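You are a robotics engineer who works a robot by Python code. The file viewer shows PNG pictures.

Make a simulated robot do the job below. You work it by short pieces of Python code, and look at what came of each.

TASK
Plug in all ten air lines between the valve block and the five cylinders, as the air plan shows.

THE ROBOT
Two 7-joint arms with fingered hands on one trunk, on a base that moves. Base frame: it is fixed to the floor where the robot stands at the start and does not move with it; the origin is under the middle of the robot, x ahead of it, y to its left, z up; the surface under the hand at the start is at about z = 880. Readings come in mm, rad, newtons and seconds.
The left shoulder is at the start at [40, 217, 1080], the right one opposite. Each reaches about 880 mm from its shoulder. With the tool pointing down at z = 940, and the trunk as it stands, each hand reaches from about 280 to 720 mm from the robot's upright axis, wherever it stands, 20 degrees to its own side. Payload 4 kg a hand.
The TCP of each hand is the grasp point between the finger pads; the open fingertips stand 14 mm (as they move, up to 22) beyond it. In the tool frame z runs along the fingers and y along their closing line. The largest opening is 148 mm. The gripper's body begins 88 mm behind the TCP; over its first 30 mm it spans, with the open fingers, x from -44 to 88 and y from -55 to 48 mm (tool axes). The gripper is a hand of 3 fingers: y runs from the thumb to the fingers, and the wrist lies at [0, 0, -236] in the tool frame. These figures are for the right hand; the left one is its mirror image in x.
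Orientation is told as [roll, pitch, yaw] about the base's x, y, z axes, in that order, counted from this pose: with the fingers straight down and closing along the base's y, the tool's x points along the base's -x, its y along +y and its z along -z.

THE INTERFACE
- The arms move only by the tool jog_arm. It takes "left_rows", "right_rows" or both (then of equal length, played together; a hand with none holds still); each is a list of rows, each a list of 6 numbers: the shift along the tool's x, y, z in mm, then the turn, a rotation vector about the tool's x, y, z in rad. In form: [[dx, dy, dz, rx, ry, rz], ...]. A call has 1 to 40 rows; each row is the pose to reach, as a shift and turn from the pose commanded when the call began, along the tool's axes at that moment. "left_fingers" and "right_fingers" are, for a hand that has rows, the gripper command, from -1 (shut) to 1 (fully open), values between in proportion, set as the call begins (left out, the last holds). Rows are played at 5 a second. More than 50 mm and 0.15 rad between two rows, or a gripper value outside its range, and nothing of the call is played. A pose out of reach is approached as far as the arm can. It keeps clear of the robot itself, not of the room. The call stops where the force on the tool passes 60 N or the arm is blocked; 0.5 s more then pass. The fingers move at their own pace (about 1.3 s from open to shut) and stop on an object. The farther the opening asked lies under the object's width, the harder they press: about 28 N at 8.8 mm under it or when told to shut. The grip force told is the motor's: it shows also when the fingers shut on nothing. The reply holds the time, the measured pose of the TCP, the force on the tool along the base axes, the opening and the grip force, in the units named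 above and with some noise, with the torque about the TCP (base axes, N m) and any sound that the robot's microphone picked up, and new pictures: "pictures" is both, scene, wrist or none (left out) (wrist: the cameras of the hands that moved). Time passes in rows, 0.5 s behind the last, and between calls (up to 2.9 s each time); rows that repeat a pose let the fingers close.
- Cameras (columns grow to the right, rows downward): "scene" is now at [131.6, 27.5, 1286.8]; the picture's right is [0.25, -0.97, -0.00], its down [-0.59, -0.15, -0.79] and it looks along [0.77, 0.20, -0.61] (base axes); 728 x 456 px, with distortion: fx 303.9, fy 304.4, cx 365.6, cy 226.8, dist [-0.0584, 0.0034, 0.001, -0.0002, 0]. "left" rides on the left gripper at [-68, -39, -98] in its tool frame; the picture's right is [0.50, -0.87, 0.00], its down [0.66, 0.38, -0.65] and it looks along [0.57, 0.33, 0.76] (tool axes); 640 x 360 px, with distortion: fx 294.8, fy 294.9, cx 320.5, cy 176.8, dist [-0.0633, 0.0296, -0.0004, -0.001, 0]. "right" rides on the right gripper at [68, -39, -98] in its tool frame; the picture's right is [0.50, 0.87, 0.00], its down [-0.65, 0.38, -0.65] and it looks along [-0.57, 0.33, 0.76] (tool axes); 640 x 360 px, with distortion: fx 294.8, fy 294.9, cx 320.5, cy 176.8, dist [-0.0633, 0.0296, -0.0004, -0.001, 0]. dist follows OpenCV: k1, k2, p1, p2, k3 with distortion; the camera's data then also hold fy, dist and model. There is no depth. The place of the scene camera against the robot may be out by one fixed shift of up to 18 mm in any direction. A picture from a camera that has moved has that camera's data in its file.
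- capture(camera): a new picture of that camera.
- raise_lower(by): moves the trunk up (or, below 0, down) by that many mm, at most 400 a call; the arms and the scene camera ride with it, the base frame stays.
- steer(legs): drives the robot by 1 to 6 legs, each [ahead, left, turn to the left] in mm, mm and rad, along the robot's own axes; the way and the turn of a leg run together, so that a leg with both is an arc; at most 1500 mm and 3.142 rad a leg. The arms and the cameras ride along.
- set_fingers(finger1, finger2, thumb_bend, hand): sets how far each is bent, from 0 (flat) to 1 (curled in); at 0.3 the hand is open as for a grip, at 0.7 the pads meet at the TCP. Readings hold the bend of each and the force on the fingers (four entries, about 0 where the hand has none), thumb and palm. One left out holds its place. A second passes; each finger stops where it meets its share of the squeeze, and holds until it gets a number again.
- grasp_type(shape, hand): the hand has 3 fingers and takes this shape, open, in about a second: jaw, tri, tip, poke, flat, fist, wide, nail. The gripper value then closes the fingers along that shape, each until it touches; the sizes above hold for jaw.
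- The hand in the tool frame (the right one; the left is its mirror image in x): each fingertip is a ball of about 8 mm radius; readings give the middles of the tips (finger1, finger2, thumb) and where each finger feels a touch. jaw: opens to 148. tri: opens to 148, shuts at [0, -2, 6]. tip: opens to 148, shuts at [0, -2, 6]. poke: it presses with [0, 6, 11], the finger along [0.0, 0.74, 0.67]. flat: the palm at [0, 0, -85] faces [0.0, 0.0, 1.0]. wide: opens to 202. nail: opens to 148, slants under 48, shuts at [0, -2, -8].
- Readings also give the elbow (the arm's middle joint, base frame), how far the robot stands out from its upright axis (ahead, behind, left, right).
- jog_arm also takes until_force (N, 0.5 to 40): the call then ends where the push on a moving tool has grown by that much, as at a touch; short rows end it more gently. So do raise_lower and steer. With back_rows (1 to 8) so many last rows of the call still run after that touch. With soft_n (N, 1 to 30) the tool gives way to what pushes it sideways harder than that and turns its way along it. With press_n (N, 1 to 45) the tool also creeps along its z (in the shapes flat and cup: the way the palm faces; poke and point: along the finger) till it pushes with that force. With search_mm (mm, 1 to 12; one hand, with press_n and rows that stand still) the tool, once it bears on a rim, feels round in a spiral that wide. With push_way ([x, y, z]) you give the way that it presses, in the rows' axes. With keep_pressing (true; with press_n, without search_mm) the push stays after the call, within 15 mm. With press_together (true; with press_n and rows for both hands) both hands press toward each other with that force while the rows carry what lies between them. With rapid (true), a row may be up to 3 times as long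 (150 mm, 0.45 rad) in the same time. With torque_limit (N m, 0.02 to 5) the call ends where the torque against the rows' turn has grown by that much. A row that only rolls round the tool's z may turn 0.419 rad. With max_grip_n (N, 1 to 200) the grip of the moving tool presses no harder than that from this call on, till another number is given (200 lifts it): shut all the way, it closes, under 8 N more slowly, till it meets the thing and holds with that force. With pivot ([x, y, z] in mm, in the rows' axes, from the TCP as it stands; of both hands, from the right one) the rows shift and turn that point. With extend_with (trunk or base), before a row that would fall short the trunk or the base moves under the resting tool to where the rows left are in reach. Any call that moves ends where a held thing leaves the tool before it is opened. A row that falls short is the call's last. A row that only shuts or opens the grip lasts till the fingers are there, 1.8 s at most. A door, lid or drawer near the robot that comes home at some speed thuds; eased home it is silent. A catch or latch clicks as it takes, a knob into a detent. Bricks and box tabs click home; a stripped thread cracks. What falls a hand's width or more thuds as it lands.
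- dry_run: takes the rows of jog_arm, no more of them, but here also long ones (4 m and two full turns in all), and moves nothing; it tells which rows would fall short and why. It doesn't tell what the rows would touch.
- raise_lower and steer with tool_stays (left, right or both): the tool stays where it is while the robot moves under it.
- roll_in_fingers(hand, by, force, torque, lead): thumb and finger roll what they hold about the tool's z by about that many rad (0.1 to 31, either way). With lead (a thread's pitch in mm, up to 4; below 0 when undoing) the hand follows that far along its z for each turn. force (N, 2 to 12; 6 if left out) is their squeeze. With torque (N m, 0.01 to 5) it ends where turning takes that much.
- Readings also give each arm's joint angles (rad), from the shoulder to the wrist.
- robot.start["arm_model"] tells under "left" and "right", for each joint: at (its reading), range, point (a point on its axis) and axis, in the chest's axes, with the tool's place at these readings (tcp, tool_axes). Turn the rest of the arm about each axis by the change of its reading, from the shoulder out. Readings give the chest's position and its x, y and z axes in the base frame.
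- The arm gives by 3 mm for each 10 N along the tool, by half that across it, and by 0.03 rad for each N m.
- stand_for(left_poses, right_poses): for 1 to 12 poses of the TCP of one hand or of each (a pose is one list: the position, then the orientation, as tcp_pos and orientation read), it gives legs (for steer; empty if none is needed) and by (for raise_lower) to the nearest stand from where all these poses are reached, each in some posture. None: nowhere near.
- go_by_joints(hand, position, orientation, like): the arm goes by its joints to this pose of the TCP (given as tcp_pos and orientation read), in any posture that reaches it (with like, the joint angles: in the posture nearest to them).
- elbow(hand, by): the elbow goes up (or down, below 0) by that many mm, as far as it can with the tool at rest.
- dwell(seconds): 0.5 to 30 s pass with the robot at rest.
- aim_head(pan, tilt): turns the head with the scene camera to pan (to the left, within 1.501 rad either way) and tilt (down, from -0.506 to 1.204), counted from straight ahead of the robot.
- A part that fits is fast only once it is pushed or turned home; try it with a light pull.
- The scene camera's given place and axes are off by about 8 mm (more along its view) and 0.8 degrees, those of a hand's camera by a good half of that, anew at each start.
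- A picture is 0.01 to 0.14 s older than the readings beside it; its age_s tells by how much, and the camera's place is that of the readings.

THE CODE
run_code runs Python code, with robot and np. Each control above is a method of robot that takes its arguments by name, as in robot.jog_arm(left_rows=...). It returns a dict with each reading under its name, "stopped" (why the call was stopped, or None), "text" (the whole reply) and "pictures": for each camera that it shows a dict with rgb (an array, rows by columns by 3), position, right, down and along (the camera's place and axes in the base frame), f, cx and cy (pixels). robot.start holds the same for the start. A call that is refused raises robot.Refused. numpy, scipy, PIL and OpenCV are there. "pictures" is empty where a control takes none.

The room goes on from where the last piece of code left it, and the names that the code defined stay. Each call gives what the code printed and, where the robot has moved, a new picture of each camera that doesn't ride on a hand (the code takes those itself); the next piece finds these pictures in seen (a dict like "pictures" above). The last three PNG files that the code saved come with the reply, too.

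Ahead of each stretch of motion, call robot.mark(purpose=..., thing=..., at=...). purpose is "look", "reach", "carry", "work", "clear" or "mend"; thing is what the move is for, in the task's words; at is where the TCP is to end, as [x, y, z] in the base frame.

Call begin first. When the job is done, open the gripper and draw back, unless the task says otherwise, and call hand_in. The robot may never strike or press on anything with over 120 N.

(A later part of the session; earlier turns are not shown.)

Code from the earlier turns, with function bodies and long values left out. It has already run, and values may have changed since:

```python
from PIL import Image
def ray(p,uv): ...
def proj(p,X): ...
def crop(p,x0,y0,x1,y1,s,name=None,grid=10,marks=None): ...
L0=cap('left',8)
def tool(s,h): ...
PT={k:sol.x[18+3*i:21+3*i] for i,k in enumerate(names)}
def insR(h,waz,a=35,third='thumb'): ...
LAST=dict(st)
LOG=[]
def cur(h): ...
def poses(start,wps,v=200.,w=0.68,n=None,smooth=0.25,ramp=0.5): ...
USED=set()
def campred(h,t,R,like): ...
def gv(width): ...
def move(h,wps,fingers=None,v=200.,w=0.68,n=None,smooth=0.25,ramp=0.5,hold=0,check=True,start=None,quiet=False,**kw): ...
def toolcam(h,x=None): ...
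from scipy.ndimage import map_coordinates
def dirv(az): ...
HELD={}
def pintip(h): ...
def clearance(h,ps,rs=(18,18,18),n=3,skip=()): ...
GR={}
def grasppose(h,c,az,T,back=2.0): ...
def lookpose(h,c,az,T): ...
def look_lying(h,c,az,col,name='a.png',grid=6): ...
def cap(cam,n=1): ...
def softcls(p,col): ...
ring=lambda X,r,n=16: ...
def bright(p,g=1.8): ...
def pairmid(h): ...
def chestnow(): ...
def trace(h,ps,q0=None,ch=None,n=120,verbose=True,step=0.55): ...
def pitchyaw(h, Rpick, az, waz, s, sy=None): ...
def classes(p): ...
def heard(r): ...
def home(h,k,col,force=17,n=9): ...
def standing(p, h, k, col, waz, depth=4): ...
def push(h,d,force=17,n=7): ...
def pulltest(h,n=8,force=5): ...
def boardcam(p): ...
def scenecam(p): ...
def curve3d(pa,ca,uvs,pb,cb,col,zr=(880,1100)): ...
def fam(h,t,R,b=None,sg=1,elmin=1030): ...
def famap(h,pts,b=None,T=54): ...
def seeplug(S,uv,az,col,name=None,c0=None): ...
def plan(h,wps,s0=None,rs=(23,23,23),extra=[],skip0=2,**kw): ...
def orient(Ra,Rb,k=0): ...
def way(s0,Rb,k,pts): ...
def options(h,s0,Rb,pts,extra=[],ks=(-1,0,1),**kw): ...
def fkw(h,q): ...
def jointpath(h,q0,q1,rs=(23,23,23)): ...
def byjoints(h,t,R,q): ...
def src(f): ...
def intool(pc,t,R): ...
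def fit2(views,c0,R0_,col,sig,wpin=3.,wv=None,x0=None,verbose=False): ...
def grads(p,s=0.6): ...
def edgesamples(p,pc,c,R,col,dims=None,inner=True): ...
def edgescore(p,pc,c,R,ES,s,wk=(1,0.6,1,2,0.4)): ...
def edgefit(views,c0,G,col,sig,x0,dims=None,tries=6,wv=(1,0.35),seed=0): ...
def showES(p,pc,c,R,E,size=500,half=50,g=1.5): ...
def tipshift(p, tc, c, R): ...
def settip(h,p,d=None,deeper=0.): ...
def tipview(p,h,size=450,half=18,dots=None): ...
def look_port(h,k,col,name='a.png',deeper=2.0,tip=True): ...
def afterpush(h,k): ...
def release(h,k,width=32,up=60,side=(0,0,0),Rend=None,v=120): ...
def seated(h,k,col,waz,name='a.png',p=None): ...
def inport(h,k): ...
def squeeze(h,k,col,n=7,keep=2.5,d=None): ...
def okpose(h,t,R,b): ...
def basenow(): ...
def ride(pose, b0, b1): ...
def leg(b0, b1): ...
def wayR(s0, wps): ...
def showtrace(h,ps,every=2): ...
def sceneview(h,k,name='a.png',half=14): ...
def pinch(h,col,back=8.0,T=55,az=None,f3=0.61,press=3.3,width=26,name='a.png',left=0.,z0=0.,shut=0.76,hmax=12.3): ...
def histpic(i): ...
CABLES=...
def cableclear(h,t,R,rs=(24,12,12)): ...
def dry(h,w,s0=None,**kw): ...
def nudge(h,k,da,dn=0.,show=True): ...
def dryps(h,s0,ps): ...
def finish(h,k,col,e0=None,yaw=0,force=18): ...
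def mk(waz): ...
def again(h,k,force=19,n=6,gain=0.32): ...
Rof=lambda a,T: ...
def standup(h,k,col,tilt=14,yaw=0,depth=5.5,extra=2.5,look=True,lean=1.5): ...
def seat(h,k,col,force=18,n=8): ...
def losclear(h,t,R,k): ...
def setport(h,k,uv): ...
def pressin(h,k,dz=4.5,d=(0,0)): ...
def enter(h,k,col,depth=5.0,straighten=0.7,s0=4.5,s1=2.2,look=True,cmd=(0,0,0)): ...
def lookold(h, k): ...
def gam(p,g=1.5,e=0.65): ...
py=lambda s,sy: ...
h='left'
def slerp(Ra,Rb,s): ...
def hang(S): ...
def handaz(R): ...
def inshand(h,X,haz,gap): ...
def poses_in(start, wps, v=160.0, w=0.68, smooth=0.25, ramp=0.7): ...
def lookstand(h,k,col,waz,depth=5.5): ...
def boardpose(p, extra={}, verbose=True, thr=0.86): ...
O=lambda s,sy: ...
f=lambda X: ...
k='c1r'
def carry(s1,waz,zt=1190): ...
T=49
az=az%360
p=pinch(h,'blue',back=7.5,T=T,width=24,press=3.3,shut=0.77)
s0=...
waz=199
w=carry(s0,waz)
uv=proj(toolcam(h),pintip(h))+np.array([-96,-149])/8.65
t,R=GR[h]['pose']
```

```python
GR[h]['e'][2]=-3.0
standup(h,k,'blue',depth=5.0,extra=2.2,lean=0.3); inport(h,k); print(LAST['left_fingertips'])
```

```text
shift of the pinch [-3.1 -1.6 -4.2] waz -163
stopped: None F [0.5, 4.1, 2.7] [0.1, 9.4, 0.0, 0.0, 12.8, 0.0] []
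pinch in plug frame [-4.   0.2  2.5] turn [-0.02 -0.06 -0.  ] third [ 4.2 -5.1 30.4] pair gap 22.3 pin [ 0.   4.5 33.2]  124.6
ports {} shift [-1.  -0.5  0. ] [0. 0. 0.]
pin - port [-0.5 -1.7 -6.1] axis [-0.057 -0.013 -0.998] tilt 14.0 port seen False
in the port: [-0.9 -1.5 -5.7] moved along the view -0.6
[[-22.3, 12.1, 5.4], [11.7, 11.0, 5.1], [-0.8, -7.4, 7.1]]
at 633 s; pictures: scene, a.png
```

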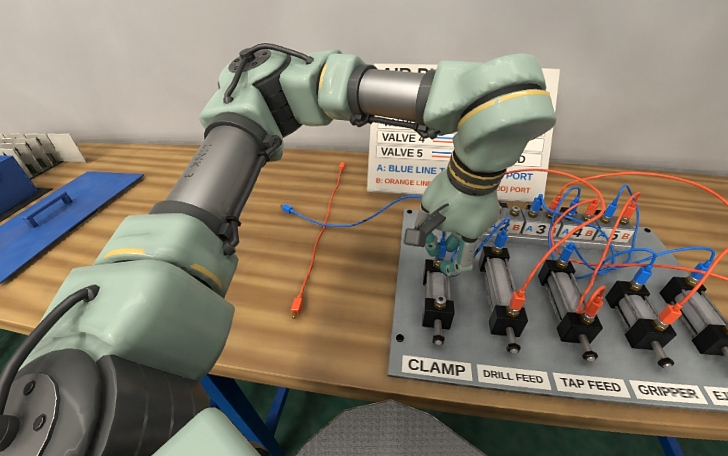

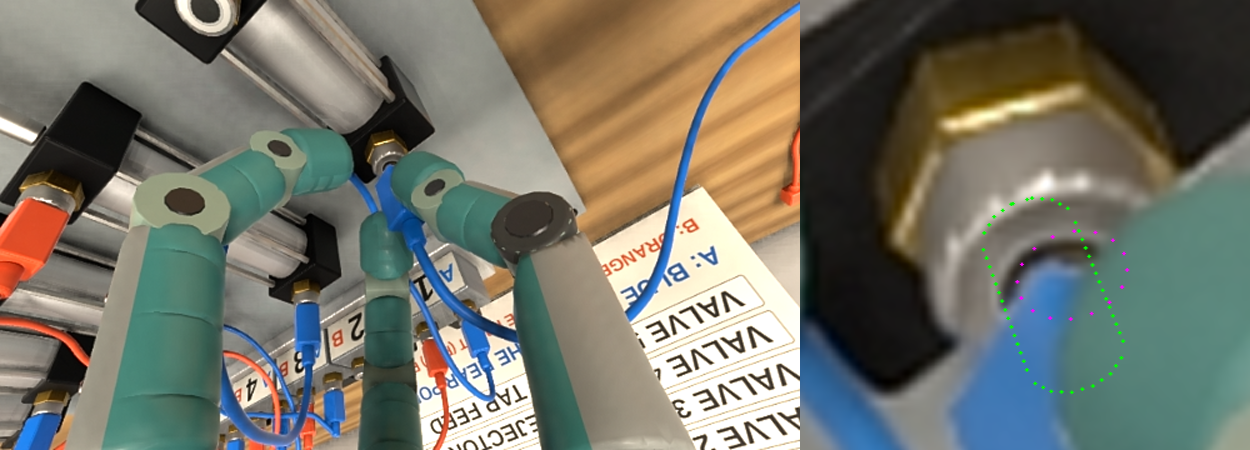

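```python
squeeze(h,k,'blue',n=6,d=np.array([0.2,2.2]))
tp=np.array(LAST['left_fingertips']); print('pair gap',np.linalg.norm(tp[1]-tp[2]).round(1))
```

```text
pinch - port [ 0.6 -0.7 23. ] shift [0.2 2.2] 0.1
stopped: None F [-0.3, 1.3, -0.3] [18.1, 21.7, 0.1, 0.0, 23.7, 0.1] [[-3.2, 2.9, 4.4], [14.6, 12.7, 6.5], [0.3, -4.5, 5.6]] []
tips - port [[-11.7, 1.8, 20.4], [3.6, -11.7, 20.9], [-6.5, 8.3, 20.9]] cmd [ 0.5 -0.5  0.8]
pair gap 22.4
at 635 s; pictures: scene, a.png
```

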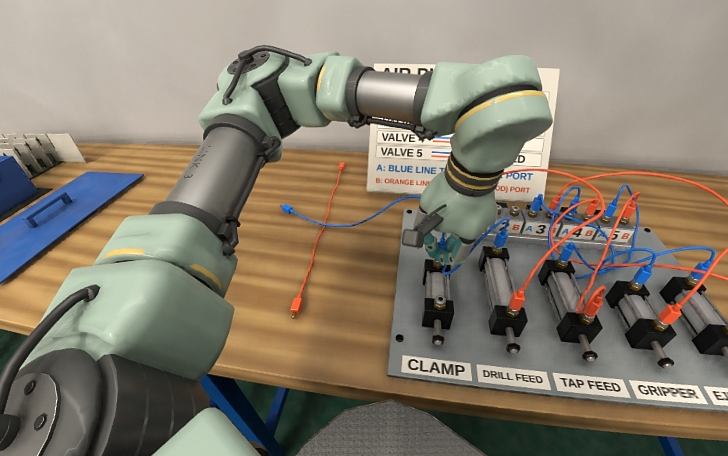

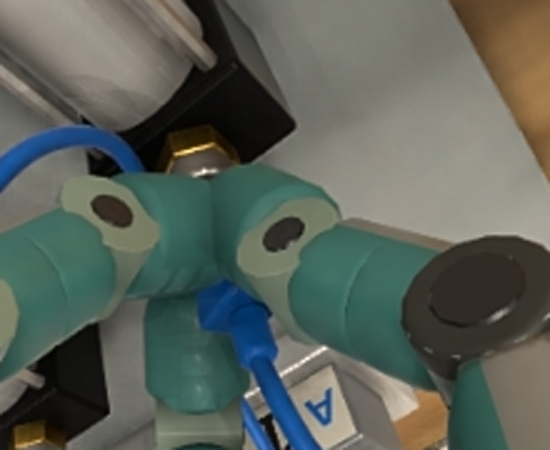

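```python
r=push(h,[-0.2,0.4,0],19,6); afterpush(h,k)
if heard(r): USED.add(k)
```

```text
stopped: None t 636.7 dz -7.9 F [-3.0, 4.9, 17.0] [23.9, 26.6, 0.0, 0.1, 33.0, 0.1] ['heard: snap']
tips - port [[-12.4, 2.3, 14.8], [0.1, -10.4, 15.4], [-8.3, 8.2, 14.0]] cmd [ 0.7  1.  -7.1]
at 637 s; pictures: scene, a.png
```

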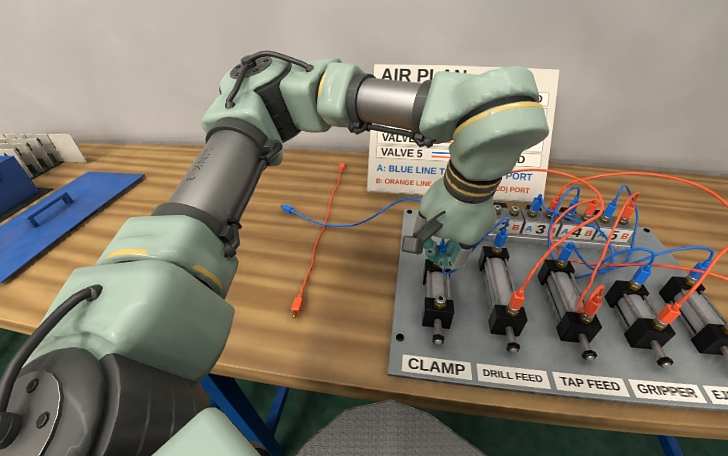

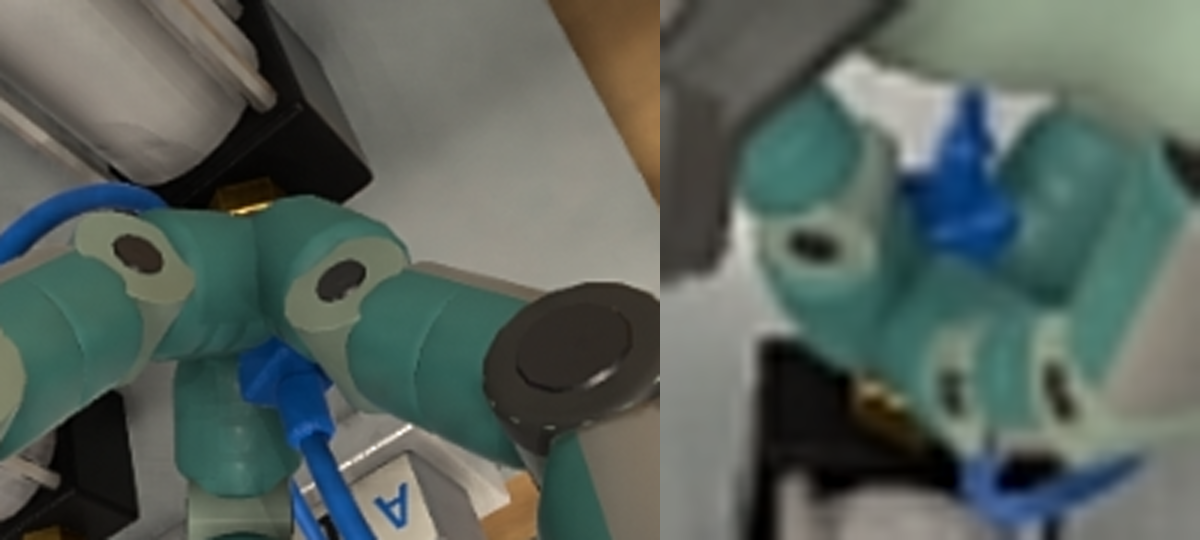

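```python
robot.mark(purpose='clear',thing='blue line plug in the rear port of CLAMP',at=[600,385,1062])
r=release(h,k,width=28,up=100,side=(-10,16,0))
seated(h,k,'blue',197)
S=cap('scene',8); c,az=seeplug(S,(288,208),55,'blue')
Image.fromarray(crop(bright(S,1.2),260,150,560,330,4)).save('b.png')
s0=cur(h); T=53; tl,Rl=lookpose(h,c,az,T); tg,Rg=grasppose(h,c,az,T,8)
pts=[((660,520,1085),0.45),(tl+[-25,-25,85],0.92),(tl,1)]
options(h,s0,Rl,pts,extra=[(tg,Rg)],w=0.72)
w=way(s0,Rl,0,pts); ps=plan(h,w,s0,extra=[(tg,Rg)],w=0.72)
```

```text
stopped: None t 639.1 F [-0.3, 0.1, -0.5] [0.0, 0.0, 0.1, 0.0, 0.0, 0.0] []
gap under the plug [-0.2 -0.2  1.9] {'x': [-1.9, 0.14, 0.26, -0.0, -0.01, -0.01], 'n': '', 'rms': 114.1}
plug [821.9 682.6 885.5] az 56.5 43.1
k -1 twist -3.8 rows 30 no continuous way; breaks at 8
k 0 twist 2.5 rows 22 cost 0.77 end [ 2.1  0.9 -2.5  1.9 -2.8  2.1 -0.3] elbow [ 634.  745. 1187.] min margin 0.03 (j3) elbow z options 1176..1186
rows 22 [(0.8, 'table', 'th', 20), (79.0, 'plug c1r', 'f2', 0), (110.1, 'plan', 'camera', 20)]
cost 0.77 end [ 2.1  0.9 -2.5  1.9 -2.8  2.1 -0.3] elbow [ 634.  745. 1187.] min margin 0.03 (j3) elbow z options 1176..1186
every row is in reach
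at 639 s; pictures: scene, a.png, b.png
```

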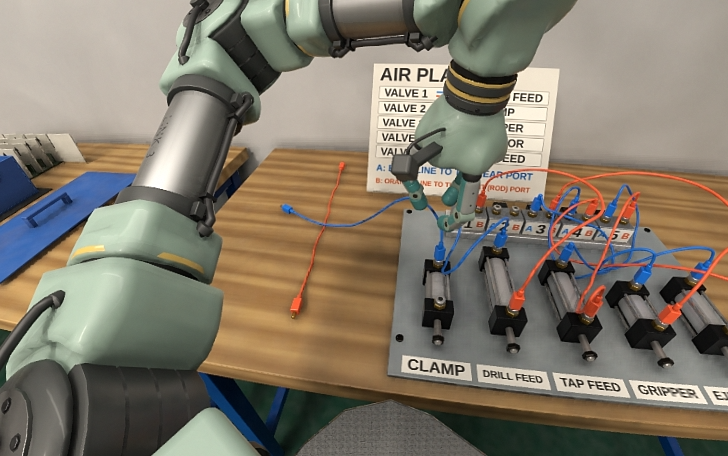

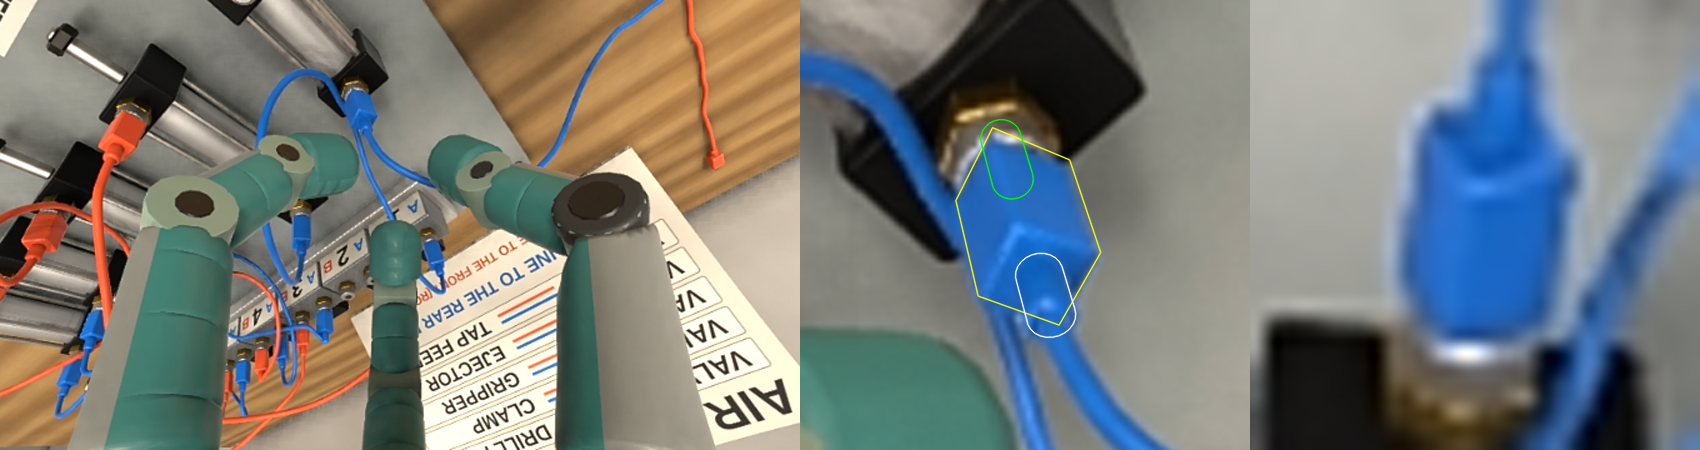

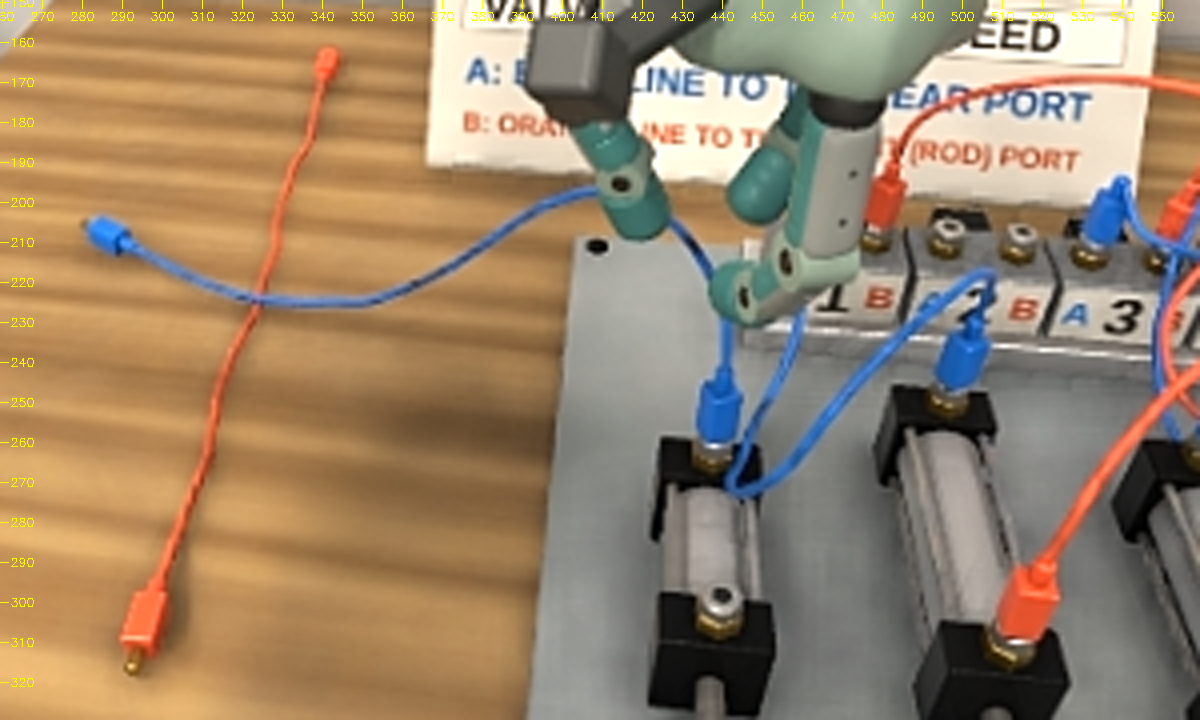

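```python
for T_ in (46,50,53,56): print(T_,[round(fam(h,*grasppose(h,c,a_,T_,8))[0],2) for a_ in (52,57,62)])
T=53; d_=dryps(h,s0,ps+[(tg-[0,0,3],Rg)]); print(d_); assert d_.startswith('every')
robot.mark(purpose='reach',thing='free plug of the blue line of CLAMP',at=tg.round().tolist())
r=move(h,w,fingers=gv(28),w=0.74,start=s0)
c,az=look_lying(h,c,az,'blue')
```

```text
46 [0.09, 0.1, 0.13]
50 [0.05, 0.07, 0.09]
53 [0.03, 0.07, 0.1]
56 [-1.0, 0.02, 0.05]
every row is in reach
stopped: None | t 644.2 | chest [150.7, 466.3, 1085.0]
tcp_pos [810.7, 666.1, 918.2]; orientation [0.581, -0.763, 0.226]; ft_force [0.8, -1.0, 0.7]; wrist_torque [0.07, -0.02, -0.03]; grip_width 27.8; gripper_force 0.1; bend [0.62, 0.62, 0.62]; finger forces [0.0, 0.1, 0.0, 0.0, 0.0, 0.0]; fingertips [[-18.8, 10.8, 6.3], [17.8, 10.7, 6.0], [0.0, -22.4, 6.1]]; joint angles [2.204, 0.906, -2.583, 1.948, -2.697, 2.136, -0.325]; elbow [629.2, 738.6, 1205.8]
  * left joints allow a turn about the tool's z of: [2.618, -3.491]
plug [823.2 686.2 885.7] az 55.6 {'x': [3.65, 0.88, 0.31, -0.01, -0.0, -0.02], 'n': '', 'rms': 120.6}
at 644 s; pictures: scene, a.png
```

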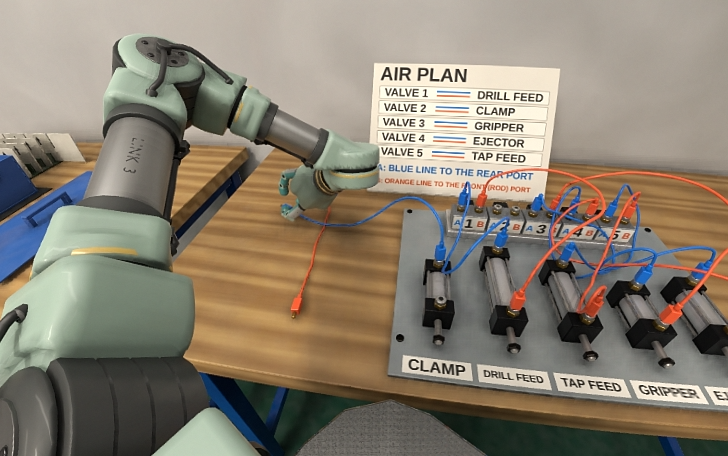

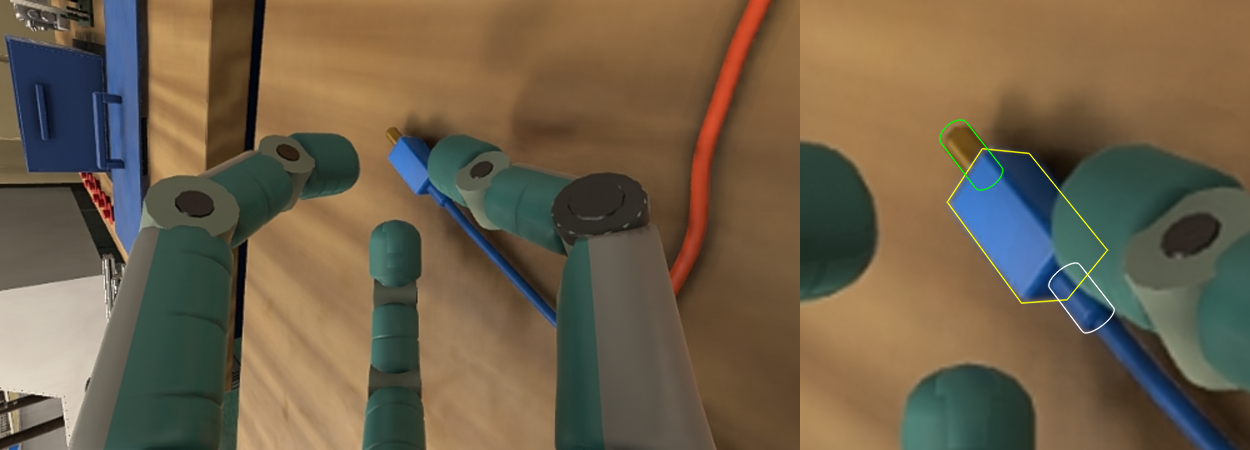

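```python
Sg=cap('scene',6); pcg=scenecam(Sg)
T=52; p=pinch(h,'blue',back=7.5,T=T,width=24,press=3.0,shut=0.77)
e_=[x for x in LOG if abs(x.get('clock',0)-613.8)<0.15][0]; ch_=campred(h,*tool(e_,h),L0)
m=softcls(Sg,'orange')[0]; pts3=[]
for uv in [(392,112),(405,130),(428,147),(520,163),(560,165),(600,170),(650,180),(680,197)]:
    uv=np.array(uv)/1.25; zs=np.arange(960,1075,0.5); v=ray(ch_,uv)[0]; X=ch_['position']+v*((zs-ch_['position'][2])/v[2])[:,None]; q=proj(pcg,X)
    f=(map_coordinates(m,q[:,::-1].T,order=1)>0.45); lab=np.cumsum(np.diff(np.r_[0,f])==1)*f
    print(uv,[(X[lab==i].mean(0).round().tolist(),q[lab==i].mean(0).round().tolist()) for i in range(1,lab.max()+1)])
```

```text
down None F [1.5, 0.2, 7.3] [0.0, 0.8, 0.0, 0.0, 5.8, 0.0] tip heights [ 9.7 10.6] [None, [24.0, 8.9, 11.1], [5.4, -18.8, 14.3]]
shut F [-0.5, 0.9, 0.1] [0.1, 9.2, 0.0, 0.0, 9.1, 0.1] [[-21.2, 12.6, 6.7], [11.9, 10.5, 4.7], [0.1, -9.4, 5.5]]
pinch in plug frame [-7.1  0.3 -0. ] turn [0.03 0.03 0.01] third [11.6 -2.3 23. ] pair gap 23.1 pin [-9.7  9.7 30. ]  152.9
[313.6  89.6] [([748.0, 277.0, 980.0], [484.0, 195.0])]
[324. 104.] [([752.0, 274.0, 1004.0], [488.0, 182.0])]
[342.4 117.6] [([750.0, 267.0, 1019.0], [494.0, 176.0])]
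[416.  130.4] [([739.0, 232.0, 1038.0], [519.0, 170.0])]
[448. 132.] [([645.0, 169.0, 966.0], [564.0, 239.0]), ([666.0, 180.0, 985.0], [555.0, 222.0]), ([734.0, 215.0, 1043.0], [530.0, 169.0])]
[480. 136.] [([649.0, 151.0, 988.0], [579.0, 228.0]), ([673.0, 165.0, 1006.0], [568.0, 209.0]), ([691.0, 176.0, 1020.0], [560.0, 195.0]), ([726.0, 198.0, 1047.0], [543.0, 169.0])]
[520. 144.] [([589.0, 85.0, 970.0], [636.0, 264.0]), ([627.0, 113.0, 996.0], [613.0, 234.0]), ([657.0, 134.0, 1016.0], [594.0, 211.0]), ([671.0, 144.0, 1024.0], [586.0, 201.0]), ([696.0, 162.0, 1042.0], [572.0, 182.0]), ([710.0, 172.0, 1050.0], [564.0, 173.0])]
[544.  157.6] [([537.0, 38.0, 966.0], [689.0, 294.0]), ([572.0, 64.0, 986.0], [664.0, 266.0]), ([634.0, 111.0, 1021.0], [620.0, 217.0]), ([662.0, 132.0, 1037.0], [601.0, 197.0]), ([682.0, 147.0, 1049.0], [587.0, 183.0])]
at 647 s; pictures: scene, a.png
```

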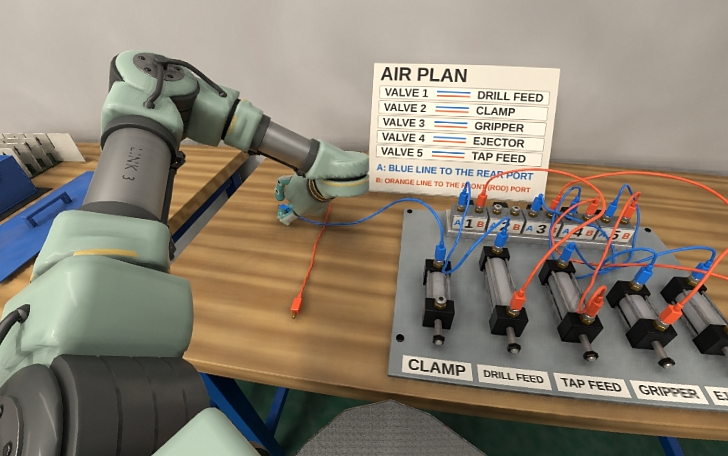

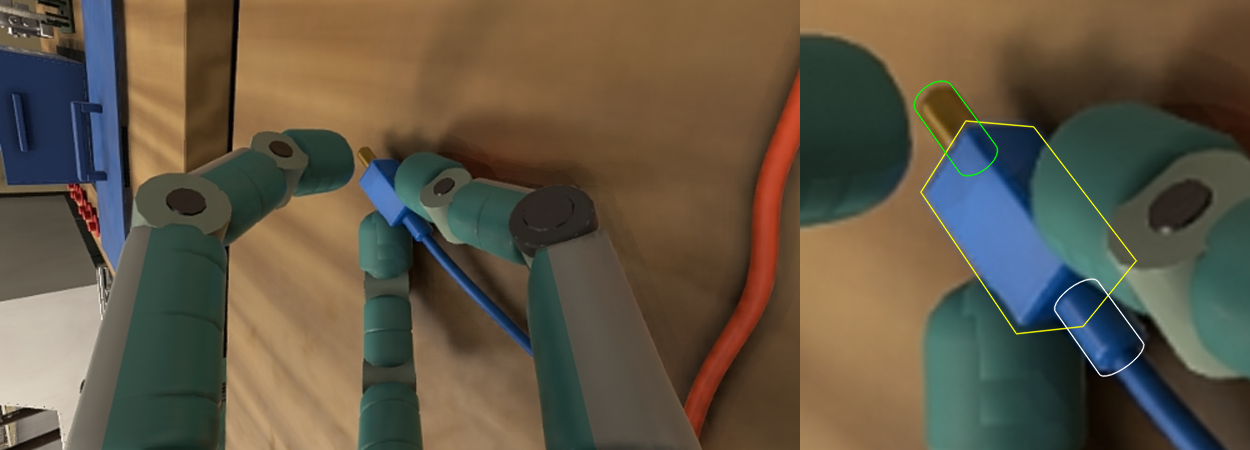

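```python
CABLES['L4']=np.array([(758,276,985),(754,274,1004),(750,267,1019),(745,250,1031),(739,232,1038),(734,215,1043),(726,198,1047),(710,172,1050),(682,147,1049)],float)
s0=cur(h); k='v2A'; Rp=s0[1]; az=GR[h]['az']; H1=HELD[h]; p1=p
for haz in (43,47):
    ti,Ri,waz=inshand(h,PT[k],haz,11); ti=ti+[3,-1,0]; O=lambda s,sy:pitchyaw(h,Rp,az,waz,s,sy)
    w=wayR(s0,[(s0[0]+[-3,-4,30],Rp),((778,525,1060),O(0.2,0.3)),((778,350,1128),O(0.45,0.8)),(ti+[14,8,100],O(0.58,1)),(ti+[14,0,34],O(0.8,1)),(ti,Ri)])
    ps=poses(s0,w,w=0.72,v=180); print(haz,len(ps),clearance(h,ps[3:]+[(ti-[3,-1,14],Ri)],(24,12,12),skip=('port v2A',))); trace(h,ps); print(dryps(h,s0,ps)); print([cableclear(h,*q)['L4'] for q in ps[-8:]])
print([round(np.linalg.norm(p_+[0,0,12]-PT['c1r']-[0,0,34])) for p_,_ in ps])
```

```text
43 21 [(7.8, 'plug v1B', 'f1', 18), (15.4, 'valves', 'f1', 18), (23.6, 'port v2B', 'th', 18)]
cost 0.77 end [ 1.7  0.3 -1.6  0.4 -1.7  2.2 -1.3] elbow [ 640.  496. 1143.] min margin 0.00 (j3) elbow z options 1112..1172
every row is in reach
[(85, 'th'), (61, 'f2'), (33, 'f2'), (14, 'f2'), (4, 'f2'), (-5, 'f2'), (-7, 'f2'), (-10, 'f2')]
47 21 [(6.2, 'plug v1B', 'f1', 18), (15.4, 'valves', 'f1', 18), (24.0, 'port v2B', 'th', 18)]
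cost 0.68 end [ 1.7  0.4 -1.5  0.6 -1.6  2.  -1.1] elbow [ 651.  525. 1139.] min margin 0.00 (j3) elbow z options 1089..1193
every row is in reach
[(85, 'th'), (60, 'f2'), (33, 'f2'), (13, 'f2'), (4, 'f2'), (-7, 'f2'), (-8, 'f2'), (-9, 'f2')]
[373, 360, 337, 313, 290, 269, 251, 236, 224, 217, 215, 218, 222, 225, 228, 225, 218, 210, 202, 197, 196]
at 647 s; pictures: scene
```

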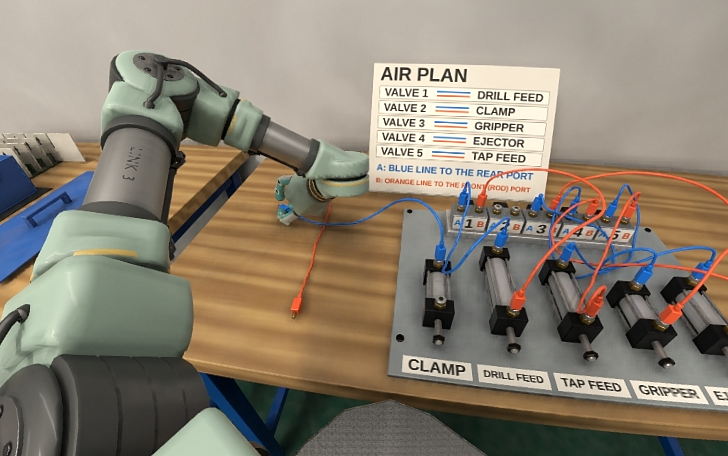

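```python
ti,Ri,waz=inshand(h,PT[k],45,11); ti=ti+[3,0,0]
w=wayR(s0,[(s0[0]+[-3,-4,30],Rp),((778,525,1060),O(0.2,0.2)),((778,350,1128),O(0.45,0.8)),(ti+[14,8,100],O(0.58,1)),(ti+[14,0,34],O(0.8,1)),(ti,Ri)])
robot.mark(purpose='carry',thing='blue line plug to valve port 2A',at=ti.round().tolist())
r=move(h,w,w=0.72,v=180,start=s0)
look_port(h,k,'blue',deeper=1.0); sceneview(h,k,'b.png',half=20)
```

```text
stopped: None | t 653.0 | chest [151.6, 466.0, 1086.3]
tcp_pos [765.8, 244.5, 996.8]; orientation [-0.367, 0.533, 0.147]; ft_force [-0.7, -0.9, 0.9]; wrist_torque [-0.02, 0.0, 0.0]; grip_width 14.8; gripper_force 9.6; bend [0.61, 0.66, 0.68]; finger forces [0.0, 9.2, 0.1, 0.0, 9.1, 0.0]; fingertips [[-21.2, 12.6, 6.7], [11.9, 10.5, 4.7], [0.1, -9.4, 5.5]]; joint angles [1.758, 0.408, -1.648, 0.637, -1.503, 2.023, -1.1]; elbow [653.7, 528.6, 1149.5]
  * left_touch: [-, [9.4, 6.8, 5.0], [3.3, -5.3, 5.1]]
  * left joints allow a turn about the tool's z of: [1.745, -4.014]
pinch in plug frame [-7.6  0.5  0.8] turn [ 0.03 -0.05  0.03] third [12.8 -2.7 22.2] pair gap 23.1 pin [-11.   11.   29.3]  156.0
ports {'v2B': [-0.1, -0.1]} shift [ 1.1  0.4 -1.4] [ 0.0004 -0.0003  0.0001]
tip (-1.6, 1.6, [-1.7, 0.7, 2.8, 5.0]) pin - port [ 3.7  0.2 13.2] axis [ 0.043  0.069 -0.997] tilt 36.0 port seen False
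at 653 s; pictures: scene, a.png, b.png
```

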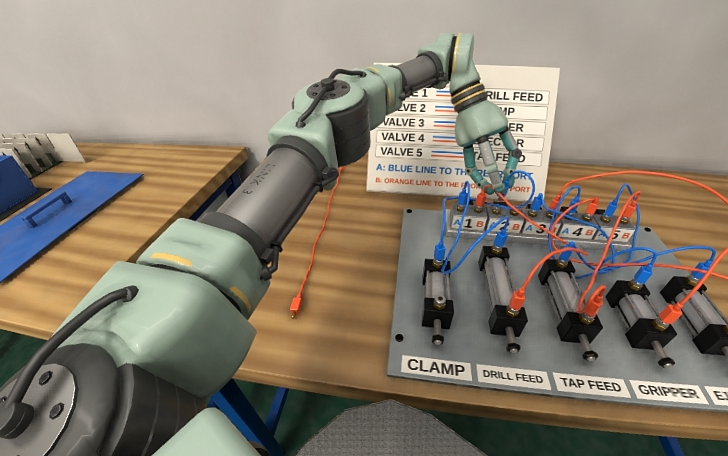

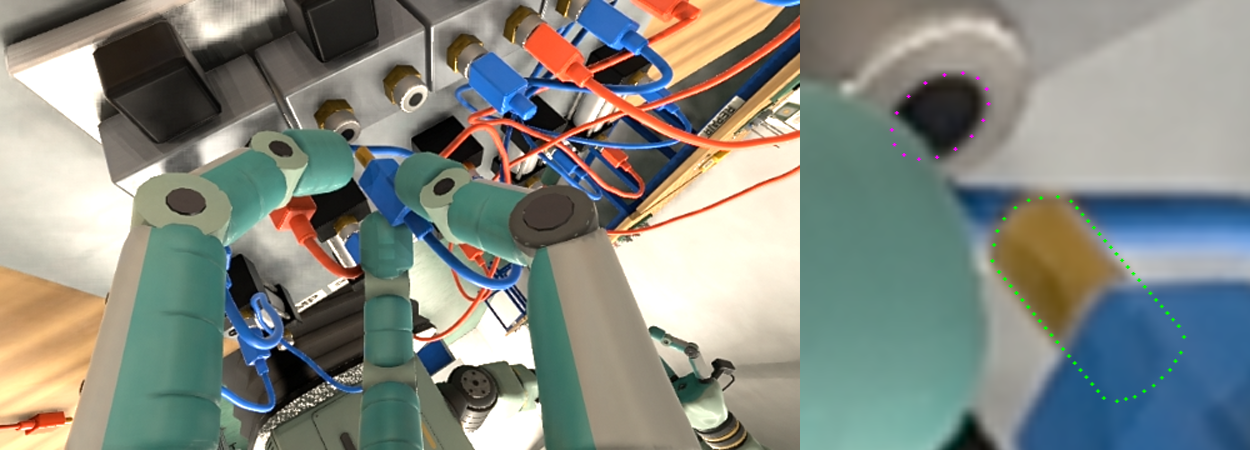

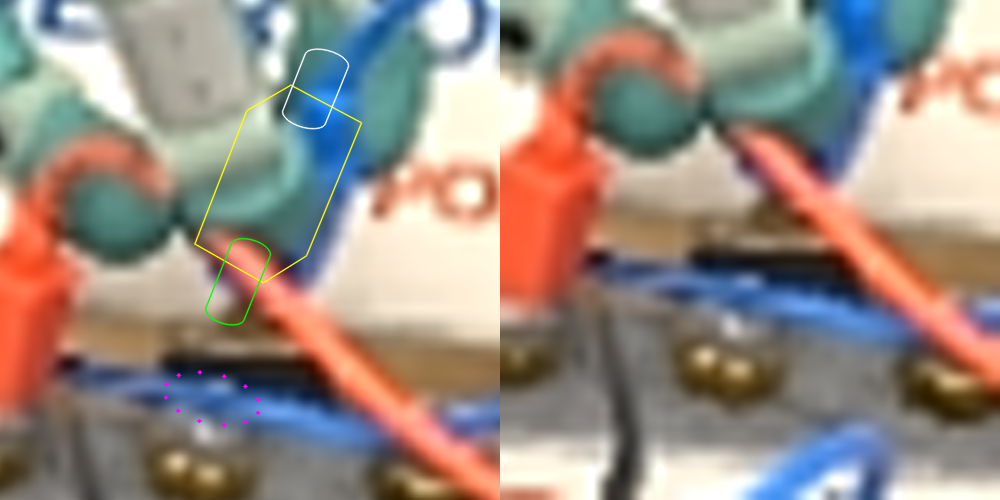

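```python
nudge(h,k,0.2,-0.4,show=False)
robot.mark(purpose='work',thing='blue line plug into valve port 2A',at=(GR[h]['pose'][0]-GR[h]['e']-[0,0,5]).round().tolist())
enter(h,k,'blue',straighten=0.3); inport(h,k); sceneview(h,k,'b.png',half=24)
```

```text
pin - port [ 3.7  0.4 13.1]
rows 12 stopped: stopped in row 11 (left hand): F [0.9, -0.3, 1.3] [0.0, 9.3, 0.0, 0.1, 10.2, 0.0] []
pinch in plug frame [-8.   0.5  0.7] turn [ 0.   -0.14 -0.  ] third [14.5 -2.7 20.1] pair gap 23.1 pin [-13.6  11.3  27.6]  167.3
ports {'v2B': [0.1, 0.1]} shift [ 0.   0.2 -0. ] [-0.0003  0.0002 -0.0001]
pin - port [-0.4  0.9 -3. ] axis [ 0.12   0.095 -0.988] tilt 37.0 port seen False
in the port: [-0.1  0.9 -2.8] moved along the view -0.3
at 656 s; pictures: scene, a.png, b.png
```

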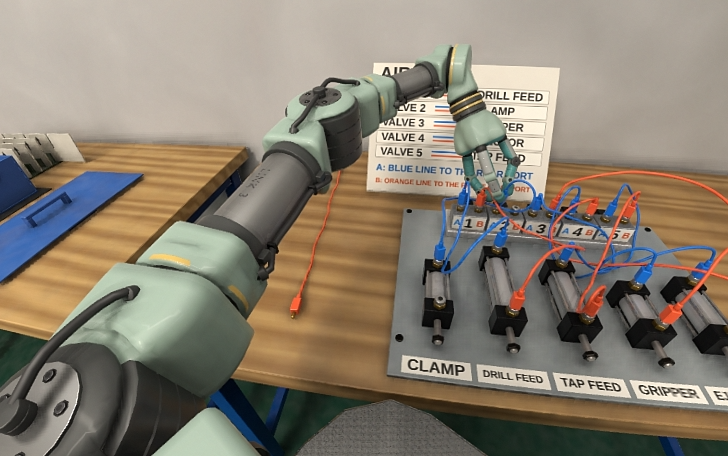

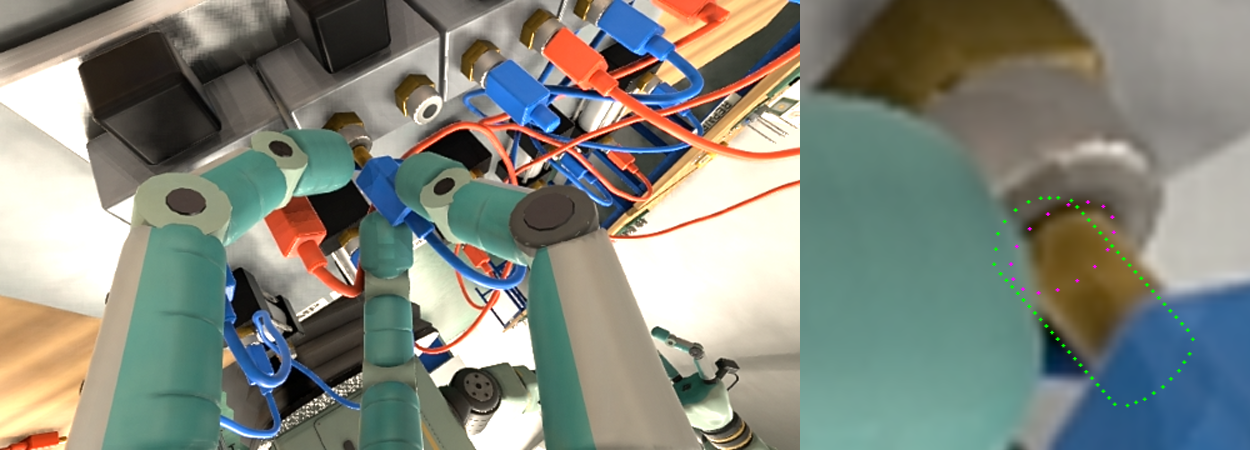

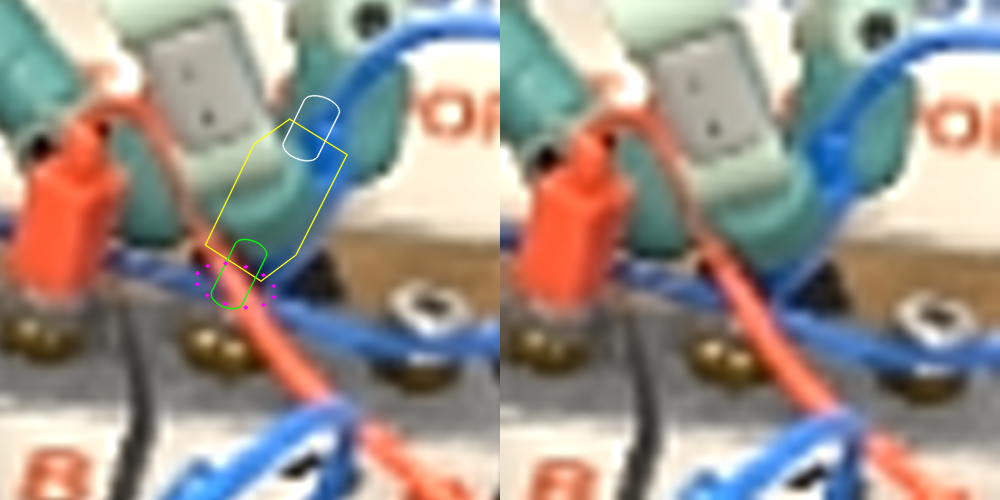

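```python
t,R=GR[h]['pose']; Rw=R@HELD[h][1]; wz=np.degrees(np.arctan2(Rw[1,2],Rw[0,2])); print(wz,handaz(R),LAST['left_joint angles'])
P=pairmid(h)
for hz in (30,20,10,0,-20,-40):
    Rn=insR(h,hz,14,'f1'); tn=PT[k]+[0,0,24]+1.0*dirv(hz)-Rn@P
    print(hz,okpose(h,tn,Rn,None),clearance(h,[(tn,Rn)],(24,15,10),2,skip=('port v2A',)),clearance(h,[(tn-[0,0,8],Rn)],(4,15,10),2,skip=('port v2A',)))
p=cap(h,6); S=cap('scene',10)
Image.fromarray(crop(gam(p,1.3) if isinstance(gam(p,1.3),dict) else {'rgb':gam(p,1.3)},200,70,460,300,4,grid=20)).save('a.png')
Image.fromarray(crop(bright(S,1.25),425,160,565,280,8)).save('b.png')
```

```text
44.43281521641775 45.559026701292886 [1.726, 0.443, -1.616, 0.719, -1.484, 1.957, -1.042]
30  0.6/ 0.3 [(8.1, 'plug v1B', 'f2', 0), (20.0, 'port v2B', 'th', 0)] [(5.4, 'plug v1B', 'f2', 0), (14.1, 'port v2B', 'th', 0)]
20  0.4/ 0.2 [(6.0, 'plug v1B', 'f2', 0), (19.3, 'port v2B', 'th', 0)] [(2.6, 'plug v1B', 'f2', 0), (13.3, 'port v2B', 'th', 0)]
10 -1.0/-1.0 [(4.6, 'plug v1B', 'f2', 0), (18.9, 'port v2B', 'th', 0)] [(0.6, 'plug v1B', 'f2', 0), (12.7, 'port v2B', 'th', 0)]
0 -1.0/-1.0 [(3.9, 'plug v1B', 'f2', 0), (18.6, 'port v2B', 'th', 0)] [(-0.3, 'plug v1B', 'f2', 0), (12.3, 'port v2B', 'th', 0)]
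-20 -1.0/-1.0 [(3.6, 'plug v1B', 'f2', 0), (18.7, 'port v2B', 'th', 0)] [(-0.5, 'plug v1B', 'f2', 0), (12.4, 'port v2B', 'th', 0)]
-40 -1.0/-1.0 [(5.0, 'plug v1B', 'f2', 0), (14.0, 'port v2B', 'f1', 0)] [(1.4, 'plug v1B', 'f2', 0), (13.5, 'port v2B', 'th', 0)]
at 656 s; pictures: a.png, b.png
```

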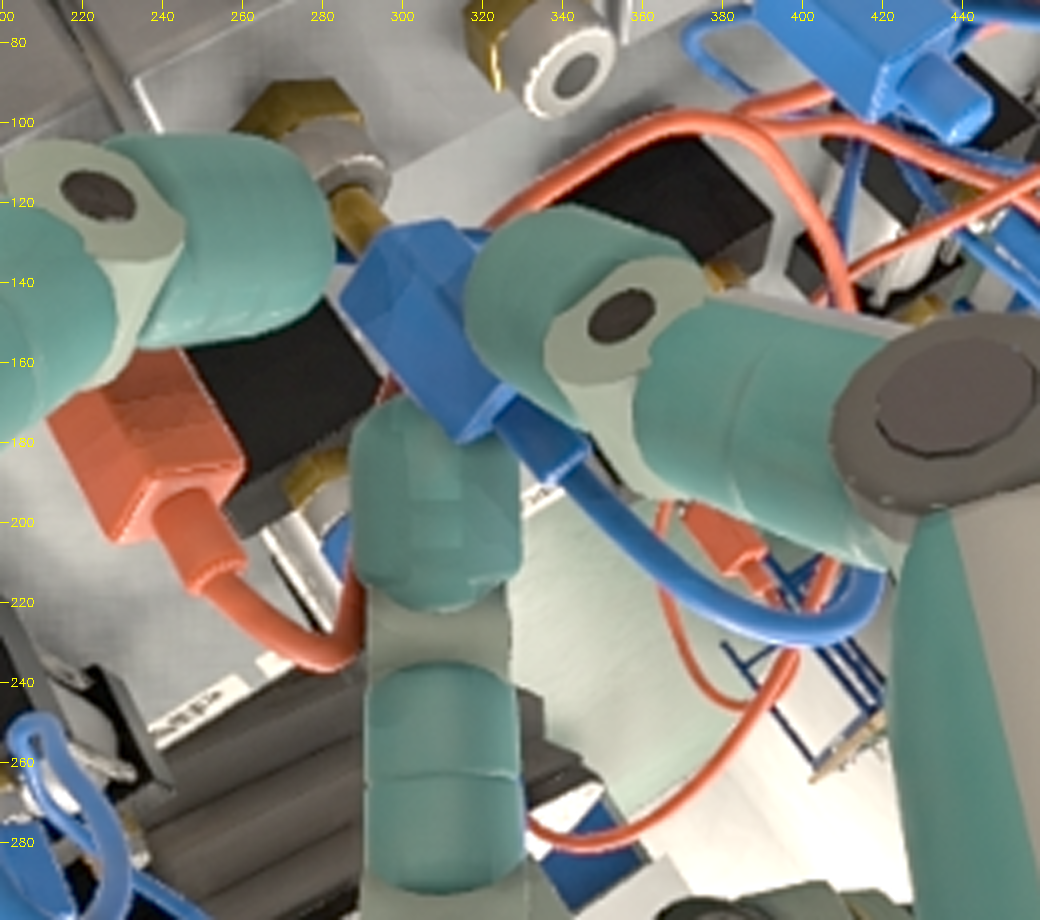

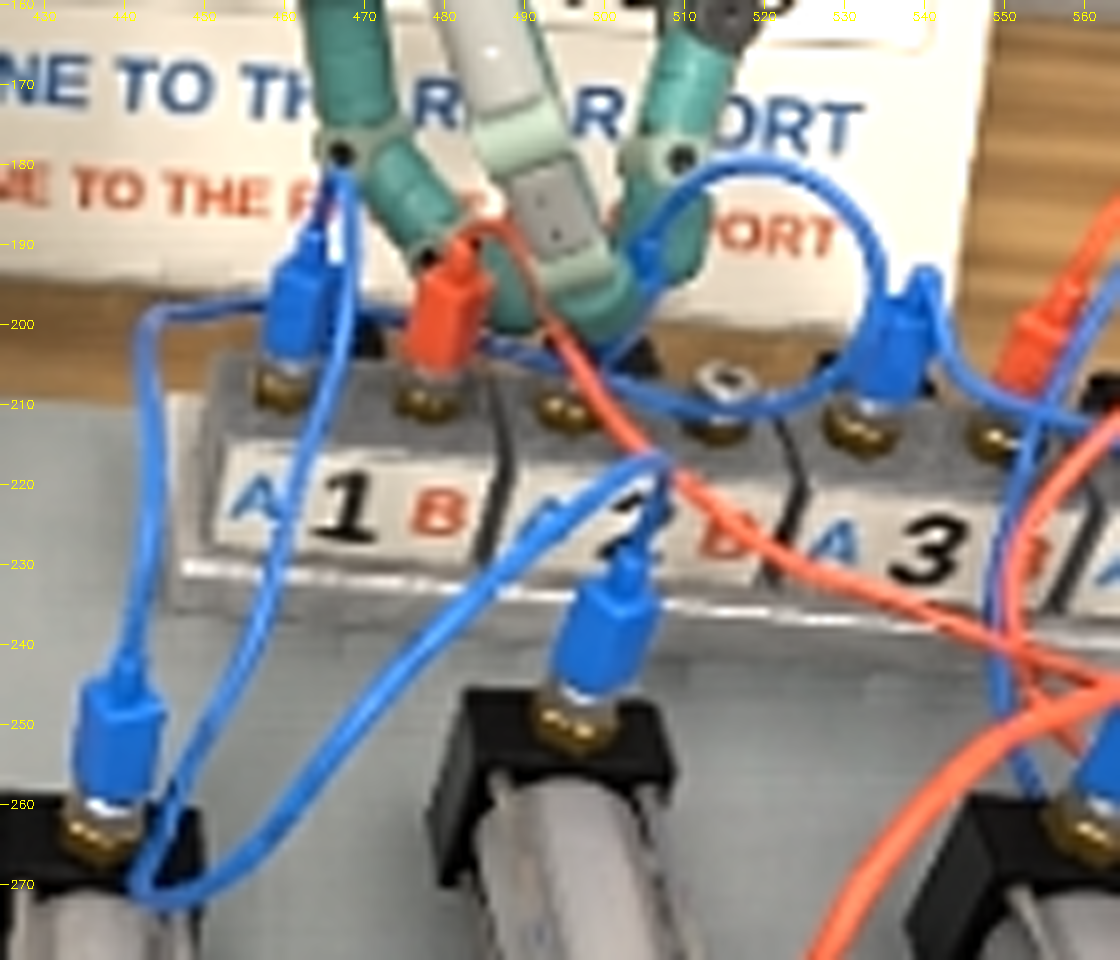

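```python
GR[h]['e'][2]=-2.3
standup(h,k,'blue',depth=4.0,extra=1.8,yaw=23-wz,lean=0.5); inport(h,k)
S=cap('scene',10); Image.fromarray(crop(bright(S,1.25),425,160,565,280,8)).save('b.png')
Image.fromarray(crop(gam(GR[h]['ph'],1.3) if isinstance(gam(p,1.3),dict) else {'rgb':gam(GR[h]['ph'],1.3)},200,70,460,300,4,grid=20)).save('c.png')
```

```text
shift of the pinch [ 4.7  2.  -3.5] waz 44
stopped: None F [-0.5, -2.6, 4.3] [0.0, 10.0, 0.1, 0.1, 11.0, 0.0] []
pinch in plug frame [-6.9  0.7  1.7] turn [ 0.03 -0.21  0.03] third [ 7.7 -1.9 29.3] pair gap 23.5 pin [-2.9  5.9 33.8]  116.8
ports {'v2B': [0.1, 0.0]} shift [-0.9 -0.9 -0.1] [-0.0003  0.0002 -0.0001]
pin - port [ 0.6  1.  -4.2] axis [ 0.177  0.099 -0.979] tilt 14.0 port seen False
in the port: [ 0.5  1.  -4.3] moved along the view 0.1
at 658 s; pictures: scene, a.png, b.png, c.png
```

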